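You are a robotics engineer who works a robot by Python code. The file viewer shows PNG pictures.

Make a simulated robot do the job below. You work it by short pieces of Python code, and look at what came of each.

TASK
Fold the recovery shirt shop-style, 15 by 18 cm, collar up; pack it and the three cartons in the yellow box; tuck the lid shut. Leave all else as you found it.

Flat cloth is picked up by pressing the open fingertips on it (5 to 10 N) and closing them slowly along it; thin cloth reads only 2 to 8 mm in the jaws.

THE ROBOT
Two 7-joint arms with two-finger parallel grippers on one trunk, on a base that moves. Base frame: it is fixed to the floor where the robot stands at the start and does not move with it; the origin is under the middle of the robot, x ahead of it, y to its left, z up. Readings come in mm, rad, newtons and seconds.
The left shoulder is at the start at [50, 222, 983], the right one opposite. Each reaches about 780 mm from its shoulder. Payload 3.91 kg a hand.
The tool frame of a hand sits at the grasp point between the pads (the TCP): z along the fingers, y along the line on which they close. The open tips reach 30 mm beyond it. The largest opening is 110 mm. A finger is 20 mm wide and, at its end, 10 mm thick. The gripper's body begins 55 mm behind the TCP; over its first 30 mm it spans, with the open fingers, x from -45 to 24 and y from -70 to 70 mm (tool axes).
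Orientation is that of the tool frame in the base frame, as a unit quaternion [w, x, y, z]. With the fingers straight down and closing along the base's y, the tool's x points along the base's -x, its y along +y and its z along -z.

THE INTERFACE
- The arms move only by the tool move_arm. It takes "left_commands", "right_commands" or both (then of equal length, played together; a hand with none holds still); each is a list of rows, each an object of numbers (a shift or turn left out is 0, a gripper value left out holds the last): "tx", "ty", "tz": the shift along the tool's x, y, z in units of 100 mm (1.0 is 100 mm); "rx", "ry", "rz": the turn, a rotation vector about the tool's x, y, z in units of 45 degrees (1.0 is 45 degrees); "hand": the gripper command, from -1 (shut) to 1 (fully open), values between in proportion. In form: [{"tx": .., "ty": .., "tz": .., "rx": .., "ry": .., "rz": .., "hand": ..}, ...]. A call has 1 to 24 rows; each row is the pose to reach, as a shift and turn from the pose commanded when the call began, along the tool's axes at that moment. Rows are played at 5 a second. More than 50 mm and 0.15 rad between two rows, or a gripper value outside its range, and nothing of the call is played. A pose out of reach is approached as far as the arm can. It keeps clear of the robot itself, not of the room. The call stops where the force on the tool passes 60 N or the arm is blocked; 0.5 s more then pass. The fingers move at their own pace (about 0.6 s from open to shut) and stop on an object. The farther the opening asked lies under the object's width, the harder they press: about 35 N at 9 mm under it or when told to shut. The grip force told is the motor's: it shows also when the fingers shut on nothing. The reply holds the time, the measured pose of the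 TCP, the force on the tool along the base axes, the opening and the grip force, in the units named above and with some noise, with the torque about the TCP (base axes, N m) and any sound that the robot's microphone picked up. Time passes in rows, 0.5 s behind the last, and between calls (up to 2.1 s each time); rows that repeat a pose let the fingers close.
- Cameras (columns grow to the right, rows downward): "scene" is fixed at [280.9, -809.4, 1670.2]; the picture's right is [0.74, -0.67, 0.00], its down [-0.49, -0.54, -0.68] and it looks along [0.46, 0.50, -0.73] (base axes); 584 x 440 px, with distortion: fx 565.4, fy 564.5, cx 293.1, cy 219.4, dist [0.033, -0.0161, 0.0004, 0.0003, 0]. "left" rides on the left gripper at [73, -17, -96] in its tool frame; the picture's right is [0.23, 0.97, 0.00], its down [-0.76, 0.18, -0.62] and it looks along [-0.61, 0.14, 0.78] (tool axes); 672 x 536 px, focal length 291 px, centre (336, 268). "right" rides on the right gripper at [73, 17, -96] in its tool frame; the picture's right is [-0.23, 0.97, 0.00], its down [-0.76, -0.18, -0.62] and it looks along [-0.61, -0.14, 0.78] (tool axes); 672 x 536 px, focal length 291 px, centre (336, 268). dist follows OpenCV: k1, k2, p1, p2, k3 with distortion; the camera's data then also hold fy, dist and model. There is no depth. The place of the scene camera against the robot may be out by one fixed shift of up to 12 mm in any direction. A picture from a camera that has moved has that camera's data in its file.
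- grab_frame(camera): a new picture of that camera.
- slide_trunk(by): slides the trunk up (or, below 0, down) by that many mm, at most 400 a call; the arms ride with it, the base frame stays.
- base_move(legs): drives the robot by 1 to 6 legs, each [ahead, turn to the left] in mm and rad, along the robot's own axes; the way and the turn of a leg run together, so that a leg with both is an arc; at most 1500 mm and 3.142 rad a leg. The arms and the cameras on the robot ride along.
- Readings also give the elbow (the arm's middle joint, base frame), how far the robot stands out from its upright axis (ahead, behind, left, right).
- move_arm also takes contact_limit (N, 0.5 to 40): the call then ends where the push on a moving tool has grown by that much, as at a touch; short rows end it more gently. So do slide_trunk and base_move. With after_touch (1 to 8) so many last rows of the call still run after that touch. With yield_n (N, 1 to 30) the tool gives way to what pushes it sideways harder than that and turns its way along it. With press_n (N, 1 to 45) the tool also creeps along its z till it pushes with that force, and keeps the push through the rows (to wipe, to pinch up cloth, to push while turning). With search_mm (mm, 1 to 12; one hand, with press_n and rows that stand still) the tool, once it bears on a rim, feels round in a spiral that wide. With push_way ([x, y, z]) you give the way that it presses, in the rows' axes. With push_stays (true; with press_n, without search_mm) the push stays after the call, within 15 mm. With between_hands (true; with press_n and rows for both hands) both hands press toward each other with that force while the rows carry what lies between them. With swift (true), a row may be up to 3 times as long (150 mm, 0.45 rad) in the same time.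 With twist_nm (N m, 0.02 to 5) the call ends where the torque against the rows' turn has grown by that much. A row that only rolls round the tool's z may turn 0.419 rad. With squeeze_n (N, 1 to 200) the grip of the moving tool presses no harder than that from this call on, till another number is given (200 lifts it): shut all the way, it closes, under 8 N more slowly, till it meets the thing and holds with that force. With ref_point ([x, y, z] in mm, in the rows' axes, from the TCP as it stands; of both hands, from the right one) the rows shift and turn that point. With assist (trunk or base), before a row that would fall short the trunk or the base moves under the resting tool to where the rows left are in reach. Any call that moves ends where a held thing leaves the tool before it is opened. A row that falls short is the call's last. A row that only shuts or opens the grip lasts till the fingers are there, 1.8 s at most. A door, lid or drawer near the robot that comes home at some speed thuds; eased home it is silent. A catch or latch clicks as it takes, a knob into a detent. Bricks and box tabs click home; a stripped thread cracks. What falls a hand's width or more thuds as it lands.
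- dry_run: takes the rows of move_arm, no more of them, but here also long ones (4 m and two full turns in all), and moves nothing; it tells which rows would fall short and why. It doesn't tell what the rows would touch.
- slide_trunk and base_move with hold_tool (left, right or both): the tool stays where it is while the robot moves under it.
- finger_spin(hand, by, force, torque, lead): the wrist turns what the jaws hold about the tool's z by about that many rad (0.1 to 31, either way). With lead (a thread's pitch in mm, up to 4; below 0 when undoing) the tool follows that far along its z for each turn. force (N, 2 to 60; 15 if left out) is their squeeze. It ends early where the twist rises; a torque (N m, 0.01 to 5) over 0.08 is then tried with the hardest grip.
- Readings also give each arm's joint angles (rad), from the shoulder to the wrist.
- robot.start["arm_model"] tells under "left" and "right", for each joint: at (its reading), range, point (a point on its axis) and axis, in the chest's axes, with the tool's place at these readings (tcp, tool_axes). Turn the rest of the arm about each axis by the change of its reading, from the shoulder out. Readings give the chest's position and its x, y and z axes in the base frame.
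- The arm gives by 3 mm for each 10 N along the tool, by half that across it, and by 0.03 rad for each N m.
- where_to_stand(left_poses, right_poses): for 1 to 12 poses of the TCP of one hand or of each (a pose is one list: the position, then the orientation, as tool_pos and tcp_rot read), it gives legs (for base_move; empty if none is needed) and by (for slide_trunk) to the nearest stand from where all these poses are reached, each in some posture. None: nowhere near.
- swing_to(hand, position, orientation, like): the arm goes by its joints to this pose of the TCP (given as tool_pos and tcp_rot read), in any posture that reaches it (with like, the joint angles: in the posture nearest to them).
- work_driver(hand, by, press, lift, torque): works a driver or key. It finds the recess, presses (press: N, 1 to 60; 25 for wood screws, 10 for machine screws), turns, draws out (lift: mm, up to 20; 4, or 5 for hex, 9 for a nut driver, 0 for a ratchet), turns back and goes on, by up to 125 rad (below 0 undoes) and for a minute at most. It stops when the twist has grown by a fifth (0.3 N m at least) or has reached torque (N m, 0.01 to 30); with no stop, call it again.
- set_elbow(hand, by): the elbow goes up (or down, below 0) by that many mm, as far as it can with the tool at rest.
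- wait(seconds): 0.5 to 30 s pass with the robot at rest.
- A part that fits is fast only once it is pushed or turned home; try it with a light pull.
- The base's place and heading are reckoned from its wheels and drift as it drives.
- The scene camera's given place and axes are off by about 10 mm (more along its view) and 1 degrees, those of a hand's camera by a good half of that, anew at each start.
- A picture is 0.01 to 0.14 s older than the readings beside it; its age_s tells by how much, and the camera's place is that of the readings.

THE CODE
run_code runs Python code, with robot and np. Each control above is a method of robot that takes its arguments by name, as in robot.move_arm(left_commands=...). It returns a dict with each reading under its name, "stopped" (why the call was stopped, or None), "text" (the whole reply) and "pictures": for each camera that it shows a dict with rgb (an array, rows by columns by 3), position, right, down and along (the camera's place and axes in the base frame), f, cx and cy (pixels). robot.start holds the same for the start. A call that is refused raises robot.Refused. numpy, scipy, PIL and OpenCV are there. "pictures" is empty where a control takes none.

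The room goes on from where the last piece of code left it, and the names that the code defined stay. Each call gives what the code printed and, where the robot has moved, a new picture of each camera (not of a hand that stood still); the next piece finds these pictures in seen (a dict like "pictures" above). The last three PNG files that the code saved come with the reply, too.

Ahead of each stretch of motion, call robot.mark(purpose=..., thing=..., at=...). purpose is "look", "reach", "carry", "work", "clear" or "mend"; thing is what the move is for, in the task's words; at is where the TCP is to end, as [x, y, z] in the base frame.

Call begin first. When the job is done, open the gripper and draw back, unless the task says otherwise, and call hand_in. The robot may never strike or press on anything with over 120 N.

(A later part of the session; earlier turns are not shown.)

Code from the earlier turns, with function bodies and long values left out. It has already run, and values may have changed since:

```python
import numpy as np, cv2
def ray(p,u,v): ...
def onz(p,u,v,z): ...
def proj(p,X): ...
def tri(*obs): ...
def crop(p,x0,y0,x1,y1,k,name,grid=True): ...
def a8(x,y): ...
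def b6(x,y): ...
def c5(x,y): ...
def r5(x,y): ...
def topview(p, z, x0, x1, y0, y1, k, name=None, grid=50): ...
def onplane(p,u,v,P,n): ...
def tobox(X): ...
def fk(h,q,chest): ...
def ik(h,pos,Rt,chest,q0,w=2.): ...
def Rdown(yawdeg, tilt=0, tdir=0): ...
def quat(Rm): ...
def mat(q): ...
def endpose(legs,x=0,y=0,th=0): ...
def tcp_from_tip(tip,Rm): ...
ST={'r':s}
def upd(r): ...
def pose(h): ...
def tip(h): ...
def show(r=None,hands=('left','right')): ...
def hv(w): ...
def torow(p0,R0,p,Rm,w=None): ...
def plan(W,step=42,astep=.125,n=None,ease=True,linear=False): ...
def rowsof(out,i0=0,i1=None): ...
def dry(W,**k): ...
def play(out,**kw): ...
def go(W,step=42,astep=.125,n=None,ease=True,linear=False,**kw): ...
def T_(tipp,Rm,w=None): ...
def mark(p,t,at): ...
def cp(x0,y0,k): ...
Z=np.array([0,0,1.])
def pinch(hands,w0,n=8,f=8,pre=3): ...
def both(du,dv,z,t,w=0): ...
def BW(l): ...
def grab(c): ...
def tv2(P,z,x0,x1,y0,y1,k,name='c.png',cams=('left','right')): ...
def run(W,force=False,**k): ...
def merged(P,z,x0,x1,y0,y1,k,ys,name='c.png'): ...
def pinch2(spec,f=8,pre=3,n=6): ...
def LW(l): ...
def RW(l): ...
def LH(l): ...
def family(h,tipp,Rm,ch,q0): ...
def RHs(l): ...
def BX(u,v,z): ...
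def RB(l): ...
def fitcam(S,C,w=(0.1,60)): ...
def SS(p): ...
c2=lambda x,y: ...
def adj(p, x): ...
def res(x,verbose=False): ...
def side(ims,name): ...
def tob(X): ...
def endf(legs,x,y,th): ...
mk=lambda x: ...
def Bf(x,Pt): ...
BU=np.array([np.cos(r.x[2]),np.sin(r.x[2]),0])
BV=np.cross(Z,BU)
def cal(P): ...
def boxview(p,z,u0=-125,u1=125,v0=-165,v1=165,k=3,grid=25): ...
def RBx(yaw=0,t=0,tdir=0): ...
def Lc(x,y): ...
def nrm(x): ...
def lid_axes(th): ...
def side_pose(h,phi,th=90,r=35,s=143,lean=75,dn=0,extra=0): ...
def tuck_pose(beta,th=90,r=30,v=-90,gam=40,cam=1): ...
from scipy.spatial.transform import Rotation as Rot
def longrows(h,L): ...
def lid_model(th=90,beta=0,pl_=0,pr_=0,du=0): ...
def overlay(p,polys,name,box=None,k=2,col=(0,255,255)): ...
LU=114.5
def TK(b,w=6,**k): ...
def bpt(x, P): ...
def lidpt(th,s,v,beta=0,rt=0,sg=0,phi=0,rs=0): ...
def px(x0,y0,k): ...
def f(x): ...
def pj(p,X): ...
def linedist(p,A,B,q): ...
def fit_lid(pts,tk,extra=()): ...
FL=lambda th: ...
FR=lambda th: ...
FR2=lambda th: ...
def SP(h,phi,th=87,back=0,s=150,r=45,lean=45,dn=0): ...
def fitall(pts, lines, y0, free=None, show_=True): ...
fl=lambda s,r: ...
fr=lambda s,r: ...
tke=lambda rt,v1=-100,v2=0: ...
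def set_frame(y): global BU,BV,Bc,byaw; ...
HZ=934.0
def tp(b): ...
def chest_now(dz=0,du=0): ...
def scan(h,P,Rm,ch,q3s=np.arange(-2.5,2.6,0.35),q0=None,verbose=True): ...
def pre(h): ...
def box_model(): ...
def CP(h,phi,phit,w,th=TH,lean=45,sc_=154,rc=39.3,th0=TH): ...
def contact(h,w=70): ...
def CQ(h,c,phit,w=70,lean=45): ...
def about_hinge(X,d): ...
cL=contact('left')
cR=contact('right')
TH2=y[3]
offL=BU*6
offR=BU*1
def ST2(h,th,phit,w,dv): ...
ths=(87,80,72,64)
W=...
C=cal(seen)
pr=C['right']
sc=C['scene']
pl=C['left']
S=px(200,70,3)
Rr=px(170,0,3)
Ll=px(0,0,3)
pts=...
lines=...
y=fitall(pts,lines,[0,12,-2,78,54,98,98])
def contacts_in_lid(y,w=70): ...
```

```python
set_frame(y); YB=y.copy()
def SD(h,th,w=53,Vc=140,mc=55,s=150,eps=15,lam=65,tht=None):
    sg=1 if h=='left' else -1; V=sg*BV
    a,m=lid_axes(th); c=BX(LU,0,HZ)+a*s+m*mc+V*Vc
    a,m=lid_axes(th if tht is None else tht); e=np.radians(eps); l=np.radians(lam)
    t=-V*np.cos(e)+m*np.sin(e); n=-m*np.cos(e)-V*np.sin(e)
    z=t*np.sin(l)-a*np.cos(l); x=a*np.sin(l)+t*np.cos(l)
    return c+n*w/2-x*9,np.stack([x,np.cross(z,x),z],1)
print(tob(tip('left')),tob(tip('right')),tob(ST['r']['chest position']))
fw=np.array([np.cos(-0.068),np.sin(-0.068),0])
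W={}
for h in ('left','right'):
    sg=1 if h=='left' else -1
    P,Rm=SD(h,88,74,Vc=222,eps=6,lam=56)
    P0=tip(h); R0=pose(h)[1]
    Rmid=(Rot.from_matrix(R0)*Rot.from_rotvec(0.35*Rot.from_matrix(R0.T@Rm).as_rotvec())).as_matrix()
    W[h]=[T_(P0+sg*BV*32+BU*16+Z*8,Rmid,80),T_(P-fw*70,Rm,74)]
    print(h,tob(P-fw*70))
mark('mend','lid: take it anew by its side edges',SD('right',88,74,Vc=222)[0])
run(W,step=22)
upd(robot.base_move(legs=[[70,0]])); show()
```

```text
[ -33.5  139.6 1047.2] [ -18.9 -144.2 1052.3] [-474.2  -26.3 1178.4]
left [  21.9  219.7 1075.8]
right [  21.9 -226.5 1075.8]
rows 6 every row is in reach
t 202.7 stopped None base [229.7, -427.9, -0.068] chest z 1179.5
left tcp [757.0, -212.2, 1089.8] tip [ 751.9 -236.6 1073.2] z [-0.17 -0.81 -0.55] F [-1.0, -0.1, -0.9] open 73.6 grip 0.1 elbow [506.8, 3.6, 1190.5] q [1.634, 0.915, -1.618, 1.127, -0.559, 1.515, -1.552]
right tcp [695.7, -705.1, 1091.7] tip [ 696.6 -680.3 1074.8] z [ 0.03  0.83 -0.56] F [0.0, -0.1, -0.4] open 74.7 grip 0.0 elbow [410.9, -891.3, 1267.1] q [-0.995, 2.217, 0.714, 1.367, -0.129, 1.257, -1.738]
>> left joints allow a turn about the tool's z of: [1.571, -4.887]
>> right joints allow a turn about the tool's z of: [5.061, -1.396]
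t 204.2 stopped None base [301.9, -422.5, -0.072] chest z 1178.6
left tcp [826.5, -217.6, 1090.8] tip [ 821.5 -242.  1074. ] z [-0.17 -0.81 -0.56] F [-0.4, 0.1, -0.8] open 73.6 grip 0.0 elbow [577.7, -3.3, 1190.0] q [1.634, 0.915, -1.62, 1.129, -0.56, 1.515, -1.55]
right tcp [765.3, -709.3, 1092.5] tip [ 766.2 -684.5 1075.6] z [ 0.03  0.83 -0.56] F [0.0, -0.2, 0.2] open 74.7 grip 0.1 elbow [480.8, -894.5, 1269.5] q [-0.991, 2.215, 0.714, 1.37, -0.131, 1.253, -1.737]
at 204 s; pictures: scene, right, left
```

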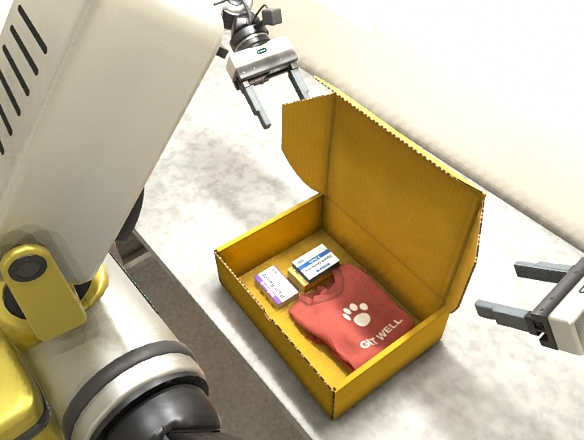

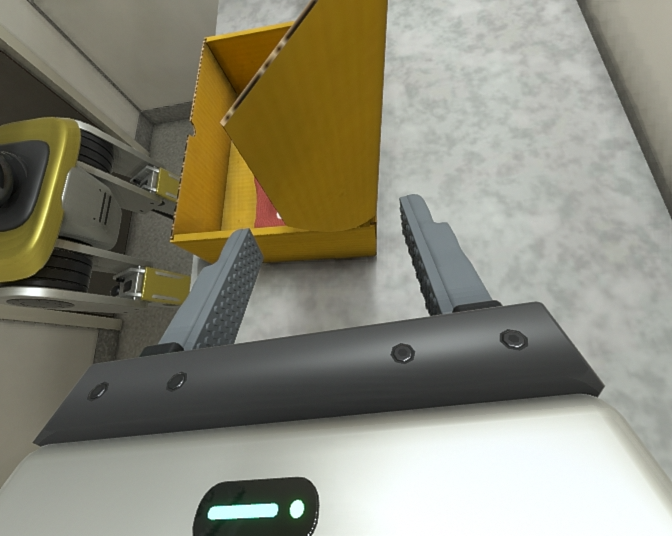

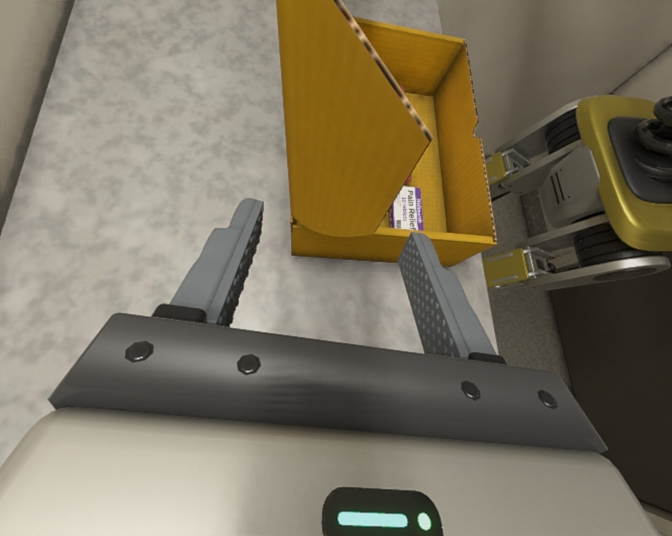

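```python
C=cal(seen); pr=C['right']; sc=C['scene']; pl=C['left']
crop(sc,200,70,520,430,3,'s.png')
crop(pr,150,0,450,290,4,'r.png')
crop(pl,240,0,540,290,4,'l.png')
```

```text
at 204 s; pictures: s.png, r.png, l.png
```

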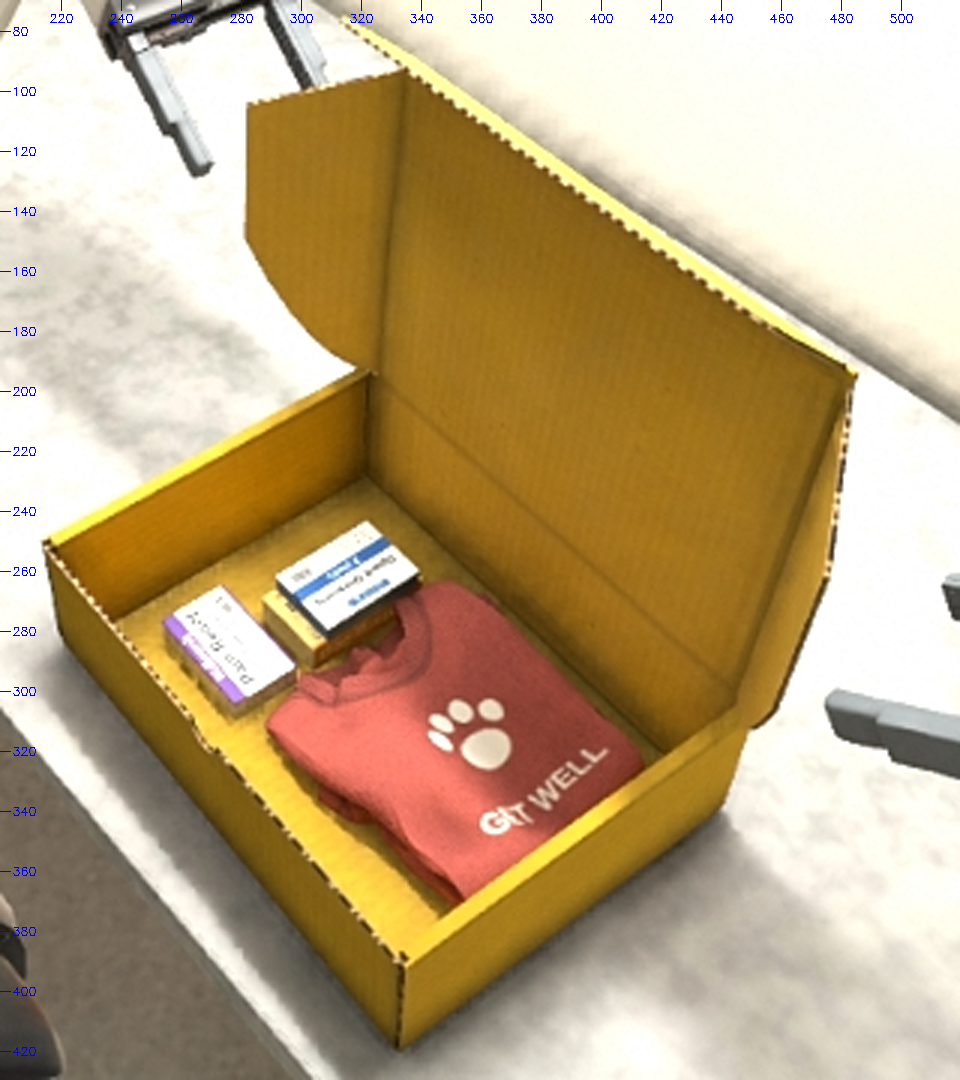

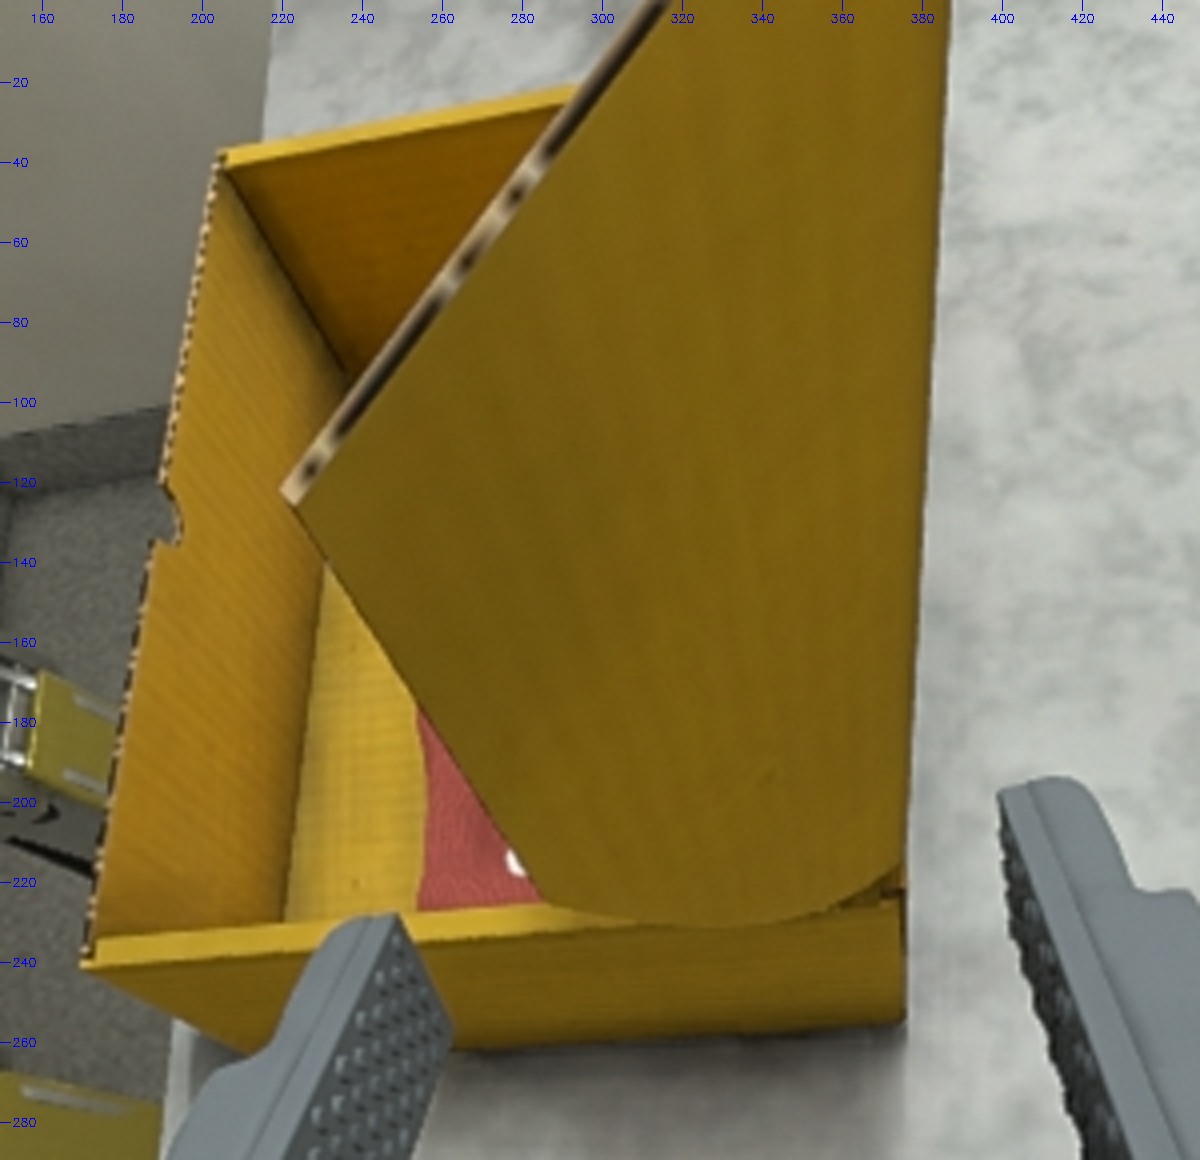

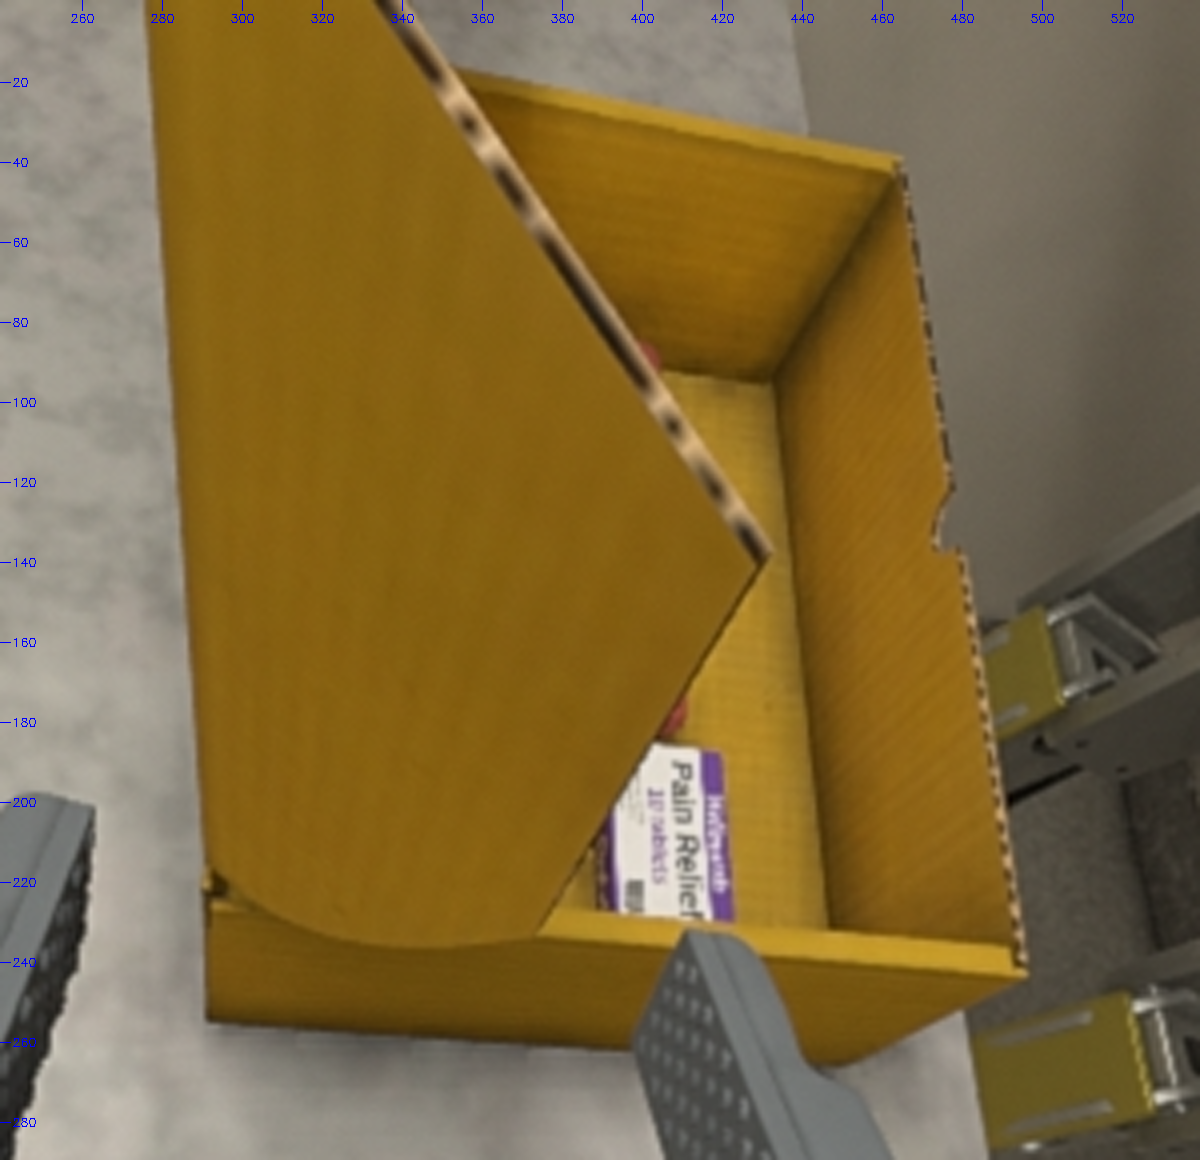

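```python
S=px(200,70,3); Rr=px(150,0,4); Ll=px(240,0,4)
ptsS=[(sc,S(247,103),fl(189,85)),(sc,S(245,237),fl(101,85)),(sc,S(858,376),fr(228,0)),(sc,S(44,543),(-115.5,160.5,933)),(sc,S(406,966),(-115.5,-160.5,933)),(sc,S(400,1052),(-115.5,-160.5,841)),(sc,S(364,476),(113,149.5,843.5)),(sc,S(723,808),(115.5,-160.5,841)),(sc,S(829,575),fr(189,85))]
ptsH=[(pr,Rr(288,497),fr(189,85)),(pr,Rr(545,903),fr(101,85)),(pr,Rr(216,151),(-115.5,160.5,933)),(pr,Rr(79,969),(-115.5,-160.5,933)),(pr,Rr(906,898),(115.5,-160.5,933)),(pr,Rr(907,1020),(115.5,-160.5,841)),
 (pl,Ll(768,559),fl(189,85)),(pl,Ll(536,936),fl(101,85)),(pl,Ll(904,156),(-115.5,-160.5,933)),(pl,Ll(1028,976),(-115.5,160.5,933)),(pl,Ll(774,381),(-113,-149.5,843.5)),(pl,Ll(206,912),(115.5,160.5,933)),(pl,Ll(206,1021),(115.5,160.5,841))]
back=lambda sg:(lambda y:(lidpt(y[3],60,sg*148,0,0)+np.array([1.5,0,0]),lidpt(y[3],200,sg*148)+np.array([1.5,0,0])))
linH=[(pr,Rr(951,0),back(-1)),(pl,Ll(143,0),back(1))]
fitall(ptsS,[(sc,S(420,75),tke(78)),(sc,S(700,270),tke(78))],[0,12,-2,90,54,55,55])
y=fitall(ptsH,linH,[0,12,-2,90,54,55,55],free=[0,1,2,3,5,6])
set_frame(y); YB=y.copy(); TH=y[3]
Lq=[];Rq=[]
for a in [dict(th=TH,w=72,Vc=190,eps=10,lam=61),dict(th=TH,w=66,Vc=160,eps=14,lam=65),dict(th=TH,w=53)]+[dict(th=t) for t in (80,70,60,50,40,30,22)]:
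    Lq.append(SD('left',**a)); Rq.append(SD('right',**a))
print(robot.dry_run(left_commands=longrows('left',Lq),right_commands=longrows('right',Rq))['text'])
print(tob(tip('left')),tob(tip('right')),[tob(P).tolist() for P,_ in Lq])
```

```text
du dv yaw th beta phiL phiR [-5.8, 13.7, -2.3, 94.2, 52.7, 48.0, 51.3] 
 [-0.1, 0.5, -1.0, -0.7, 0.3, -1.8, 0.0, -0.4, 0.2, 0.7, -0.2, 0.1, 1.3, 0.1, -0.3, -0.2, -0.1, 0.4, -0.6, 0.5]
du dv yaw th beta phiL phiR [-6.5, 15.3, -2.3, 93.8, 54.0, 46.1, 50.4] 
 [0.2, 2.5, -3.1, -1.3, 1.5, 1.8, 2.8, 0.5, -2.0, 2.3, 0.3, 0.8, 0.1, 2.7, 3.3, -0.2, -1.7, 0.2, -1.7, 0.2, 0.2, 0.8, 1.6, -0.2, -0.3, 1.0, -0.3, 1.0]
right hand would fall short: row 10 (row 10: joint 1, 7 at its end (1 is at the shoulder); short by 15.0 mm and 0.087 rad; another posture of the arm reaches the last pose; with assist the robot looks for a place from which the rows are in reach)
[  93.3  222.6 1074. ] [  93.  -223.4 1075.6] [[105.1, 188.0, 1077.1], [101.8, 155.7, 1077.0], [95.5, 136.8, 1077.4], [61.9, 136.8, 1068.8], [39.3, 136.8, 1057.6], [19.0, 136.8, 1042.6], [1.6, 136.8, 1024.4], [-12.4, 136.8, 1003.4], [-22.5, 136.8, 980.3], [-27.7, 136.8, 960.8]]
at 204 s; pictures: scene
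```

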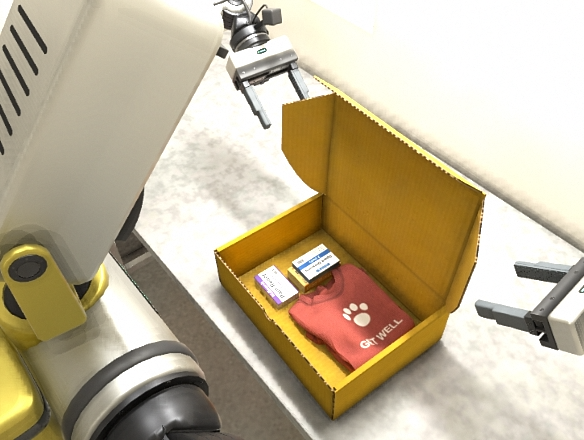

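```python
def SDW(h,th,w=48,**k):
    kk=dict(mc=50,s=163); kk.update(k)
    return T_(*SD(h,th,w,**kk),w)
A=[dict(th=TH,w=68,Vc=196,eps=10,lam=60,s=157,mc=48),dict(th=TH,w=62,Vc=165,eps=14,lam=64,mc=49),dict(th=TH-1,w=52,Vc=143),dict(th=TH-6,w=48,Vc=140),dict(th=78,w=48),dict(th=68,w=48)]
W={h:[SDW(h,**a) for a in A] for h in ('left','right')}
mark('work','lid: fold the side flaps in and bring it forward',SD('right',68,48,mc=50,s=163)[0])
run(W,step=14)
print(ST['r']['left_moment'],ST['r']['right_moment'])
```

```text
rows 14 every row is in reach
t 207.6 stopped None base [302.3, -422.5, -0.072] chest z 1178.1
left tcp [758.1, -294.2, 1082.8] tip [ 753.1 -320.1 1068.5] z [-0.17 -0.86 -0.48] F [0.6, 1.7, 3.2] open 48.6 grip 0.9 elbow [546.6, 26.7, 1168.8] q [1.522, 1.052, -1.522, 1.62, -0.567, 1.187, -1.763]
right tcp [715.1, -620.1, 1081.5] tip [ 716.5 -593.8 1067.2] z [ 0.05  0.88 -0.48] F [0.8, -3.9, 0.2] open 49.4 grip 1.8 elbow [464.2, -903.5, 1273.5] q [-0.923, 2.155, 0.684, 1.792, -0.07, 0.901, -2.093]
>> left joints allow a turn about the tool's z of: [1.396, -5.236]
>> right joints allow a turn about the tool's z of: [5.585, -1.047]
[-0.04, 0.03, -0.05] [-0.02, 0.02, -0.01]
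at 208 s; pictures: scene, right, left
```

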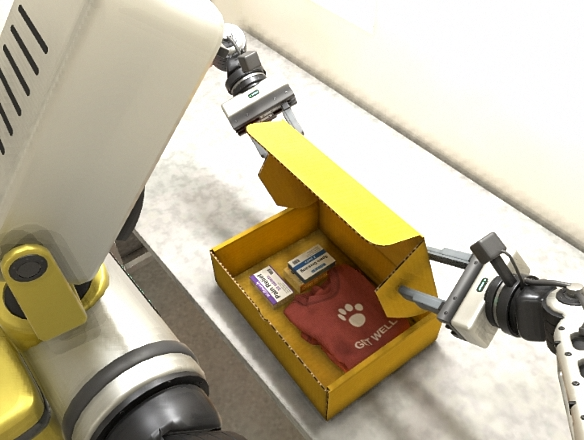

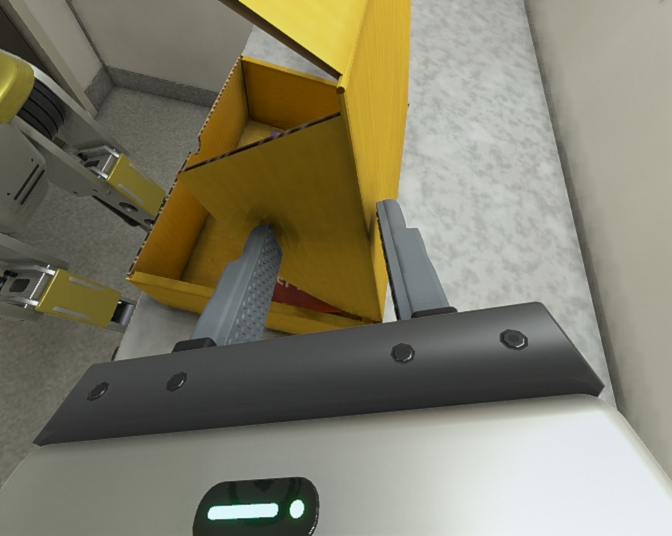

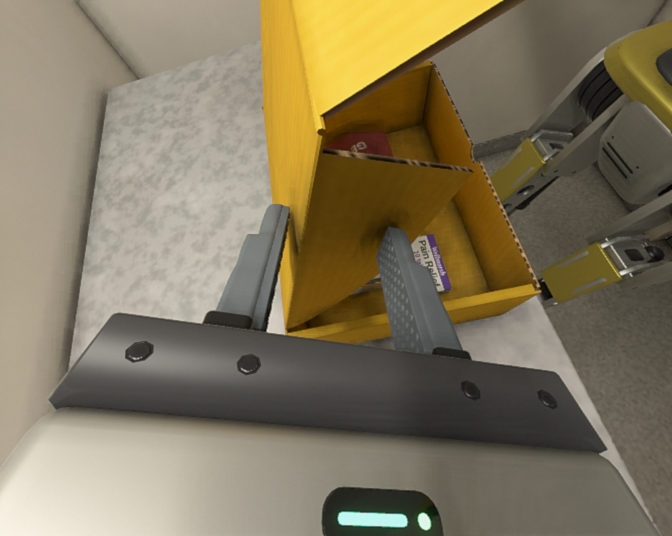

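```python
C=cal(seen); pr=C['right']; sc=C['scene']; pl=C['left']
crop(sc,200,90,520,430,3,'s.png')
crop(pr,110,20,450,350,4,'r.png')
crop(pl,220,20,560,360,4,'l.png')
```

```text
at 208 s; pictures: s.png, r.png, l.png
```

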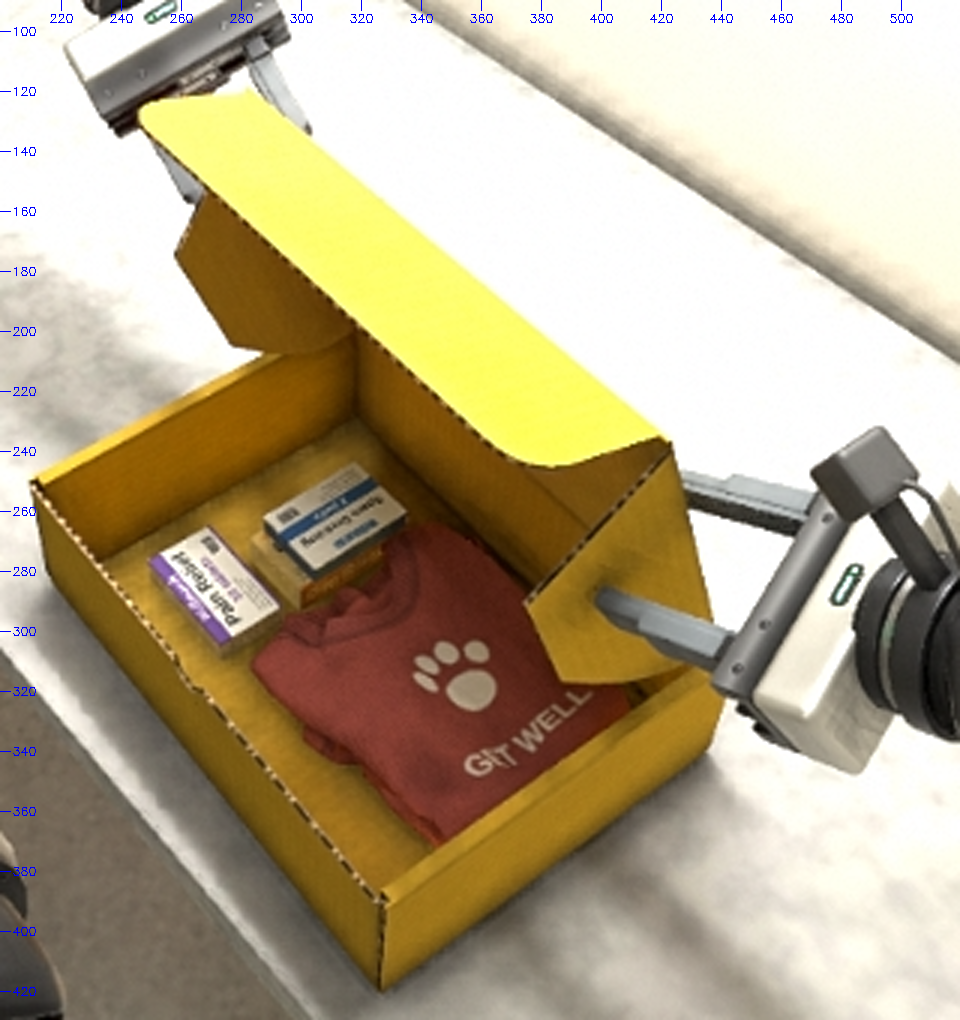

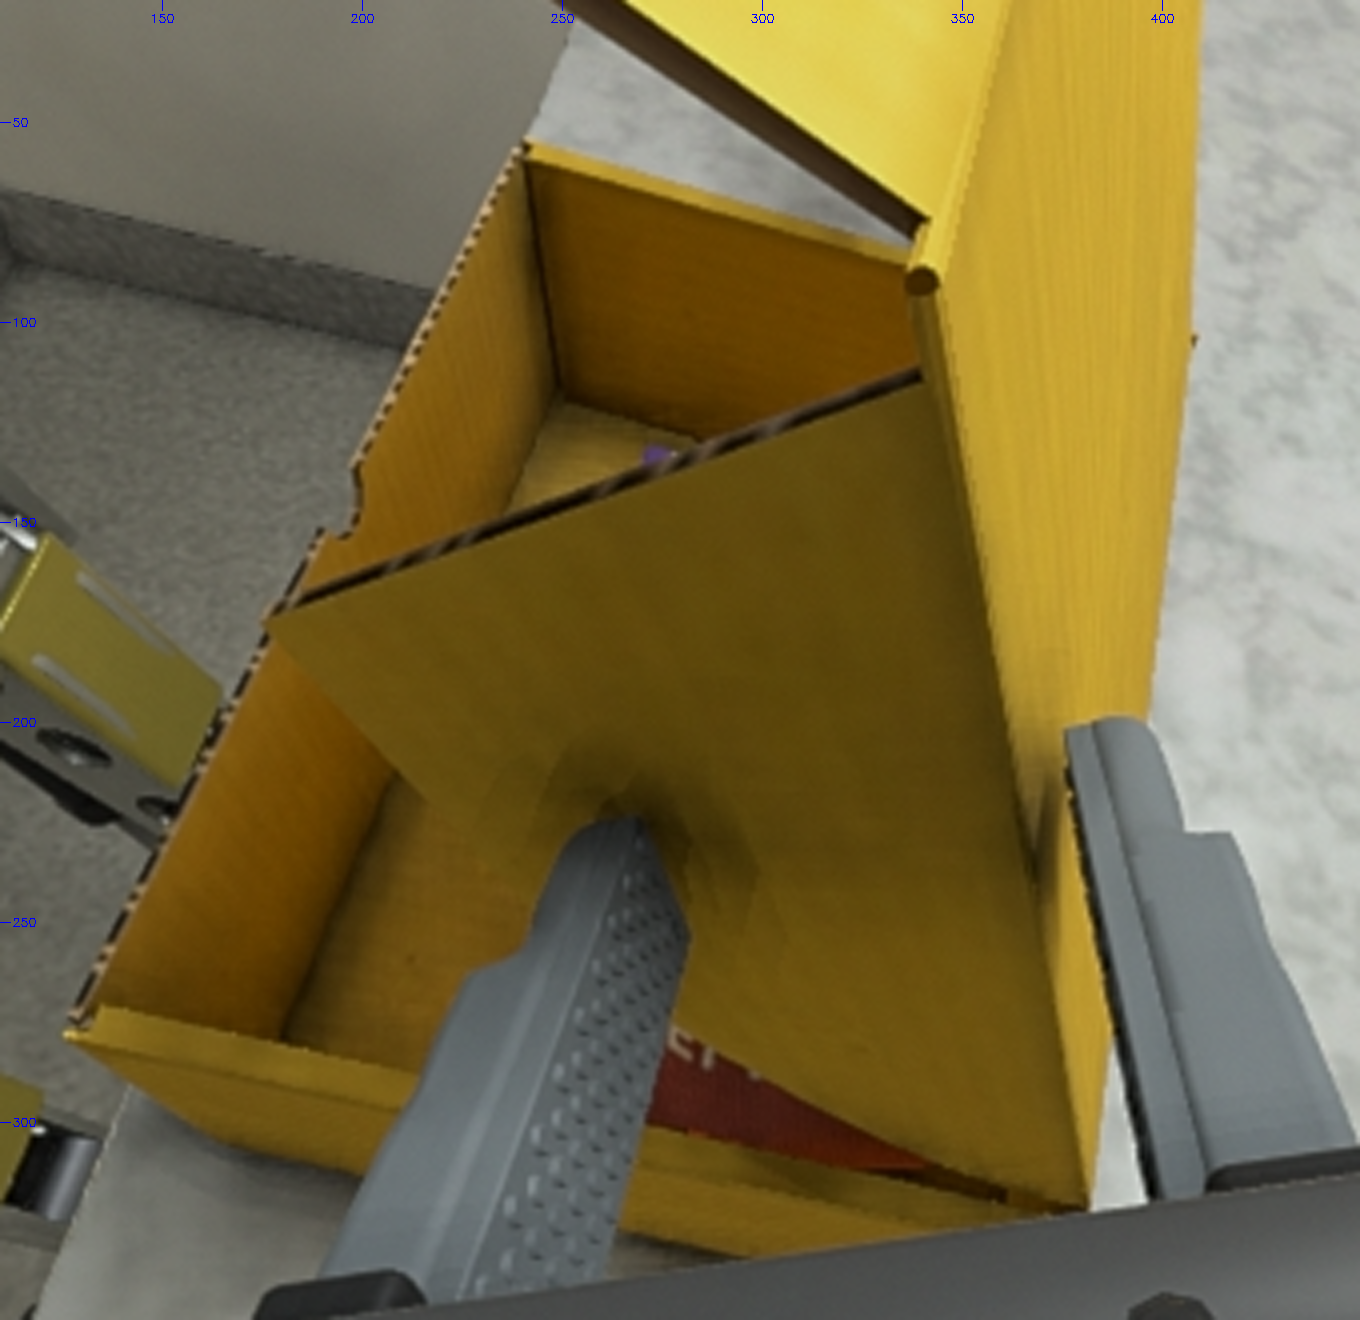

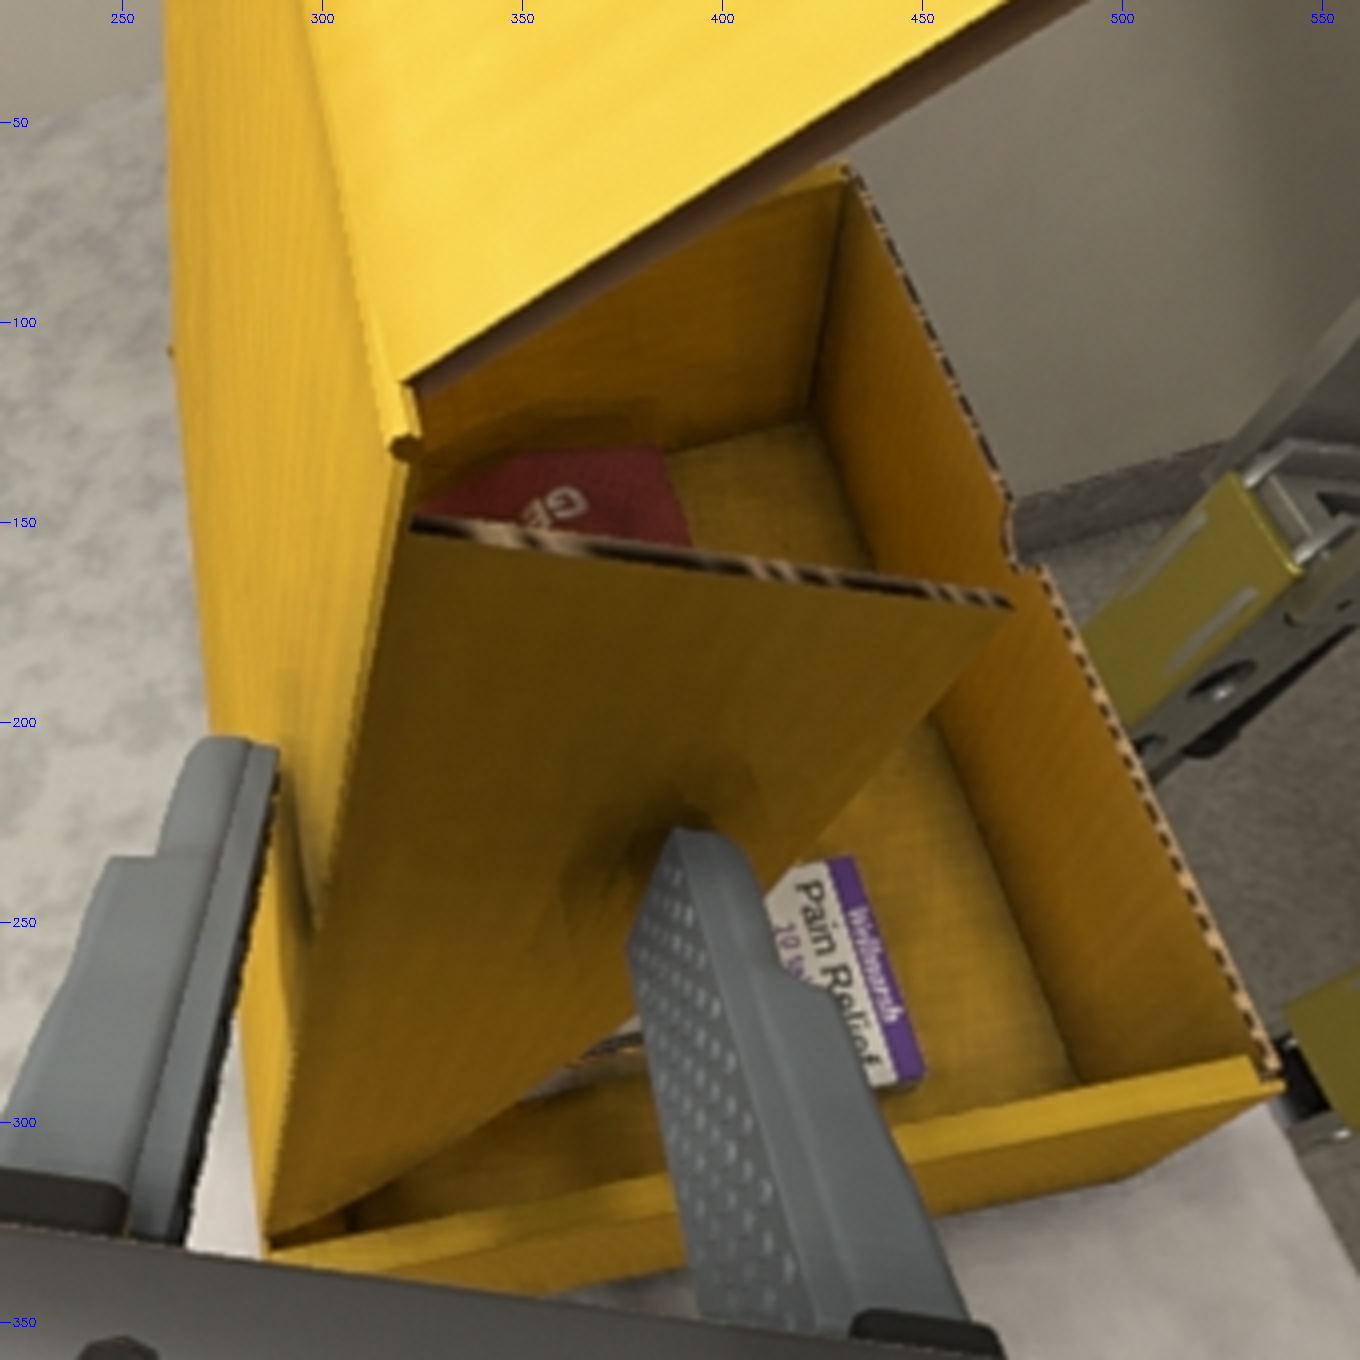

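```python
S=px(200,90,3); Rr=px(110,20,4); Ll=px(220,20,4)
ptsS=[(sc,S(174,253),fl(189,85)),(sc,S(231,346),fl(101,85)),(sc,S(671,443),fr(228,0)),(sc,S(30,482),(-115.5,160.5,933)),(sc,S(385,905),(-115.5,-160.5,933)),(sc,S(383,992),(-115.5,-160.5,841)),(sc,S(355,417),(113,149.5,843.5)),(sc,S(712,745),(115.5,-160.5,841)),(sc,S(525,600),fr(189,85)),(sc,S(561,681),fr(101,85))]
ptsH=[(pr,Rr(266,620),fr(189,85)),(pr,Rr(921,283),fr(228,0)),(pr,Rr(523,142),(-115.5,160.5,933)),(pr,Rr(62,1035),(-115.5,-160.5,933)),(pr,Rr(562,402),(-113,149.5,843.5)),
 (pl,Ll(1018,606),fl(189,85)),(pl,Ll(403,449),fl(228,0)),(pl,Ll(848,162),(-115.5,-160.5,933)),(pl,Ll(1286,1086),(-115.5,160.5,933)),(pl,Ll(810,421),(-113,-149.5,843.5))]
y=fitall(ptsS+ptsH,[(sc,S(200,180),tke(78)),(sc,S(460,418),tke(78))],[0,12,-2,70,54,95,95])
print(YB)
```

```text
du dv yaw th beta phiL phiR [-11.8, 19.1, -3.1, 68.8, 50.6, 103.6, 93.4] 
 [-0.6, 1.3, -0.7, -1.2, -2.1, -0.2, 0.6, -1.4, -0.6, 0.8, -1.7, -0.1, 1.5, -0.3, -1.8, 2.0, -1.3, 2.8, -1.3, -0.9, 0.9, 1.1, 0.6, -8.3, 2.7, 0.2, 3.2, 0.9, -0.5, -0.9, -0.7, 0.1, 0.5, -14.4, 0.7, -2.0, -2.3, -0.5, 2.4, -3.2, -0.3, 0.3]
[-6.52341103 15.29193647 -2.31434152 93.77052118 54.         46.08740091
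 50.35595533]
at 208 s; pictures: none, as the robot has not moved
```

```python
A=[dict(th=t,tht=max(t,36)) for t in (62,55,47,39,32,27)]
W={'left':[SDW('left',Vc=141,**a) for a in A],'right':[SDW('right',Vc=138,**a) for a in A]}
mark('work','lid: lower it, side flaps inside the walls',SD('right',27,48,mc=50,s=163,tht=36)[0])
run(W,step=12,contact_limit=9)
print(ST['r']['left_moment'],ST['r']['right_moment'])
```

```text
rows 12 every row is in reach
t 213.0 stopped None base [302.3, -422.5, -0.072] chest z 1178.1
left tcp [681.2, -279.3, 991.6] tip [ 684.1 -306.1  978.5] z [ 0.1  -0.89 -0.44] F [-0.5, 1.8, 3.3] open 49.3 grip 2.5 elbow [454.0, 70.1, 1147.0] q [1.169, 1.388, -1.51, 2.077, -0.642, 0.661, -2.461]
right tcp [643.3, -605.7, 991.8] tip [ 652.6 -580.4  978.6] z [ 0.31  0.84 -0.44] F [-1.2, -0.6, 0.2] open 49.4 grip 2.4 elbow [397.1, -943.8, 1201.1] q [-1.134, 1.819, 0.672, 2.224, -0.356, 0.349, -2.66]
>> left joints allow a turn about the tool's z of: [0.524, -5.76]
>> right joints allow a turn about the tool's z of: [6.283, -0.349]
[-0.05, -0.14, -0.07] [-0.03, -0.05, 0.08]
at 213 s; pictures: scene, right, left
```

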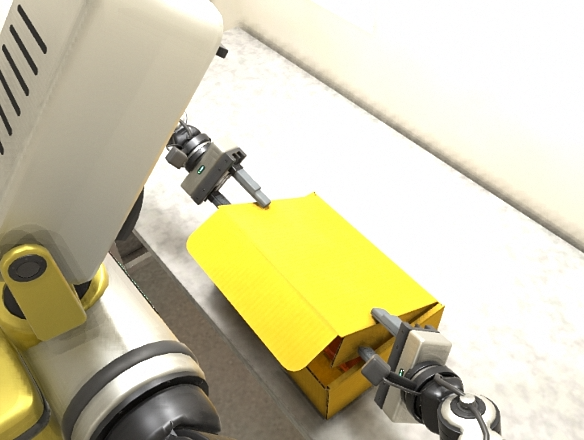

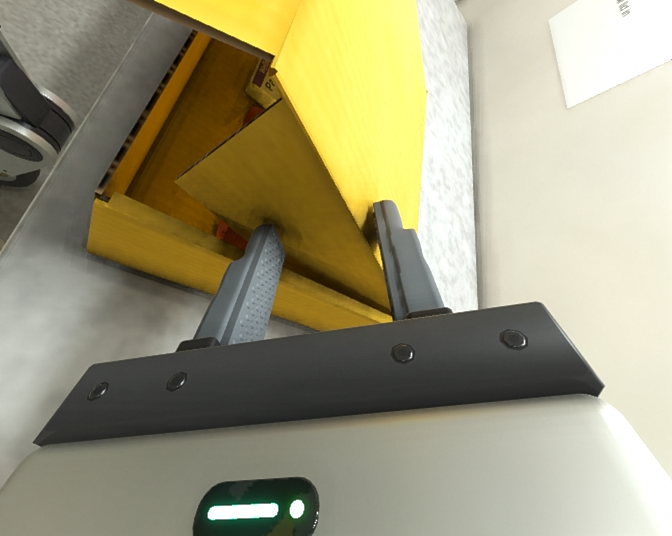

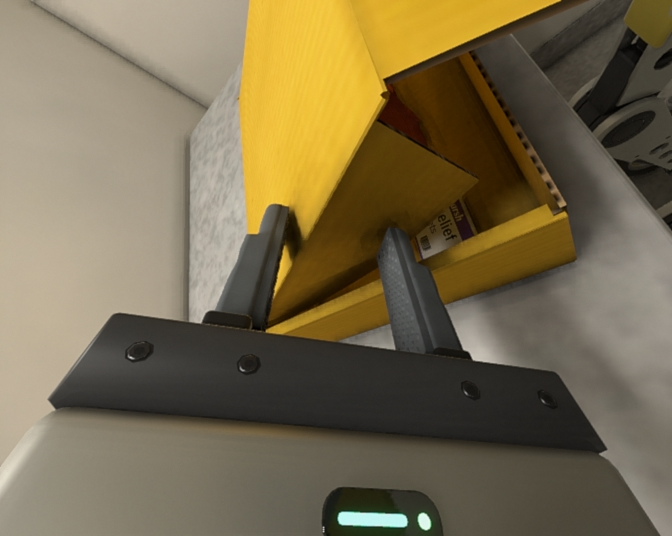

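```python
C=cal(seen); pr=C['right']; sc=C['scene']; pl=C['left']
crop(sc,170,170,470,430,4,'s.png')
crop(pr,70,0,450,350,4,'r.png')
crop(pl,220,0,600,360,4,'l.png')
```

```text
at 213 s; pictures: s.png, r.png, l.png
```

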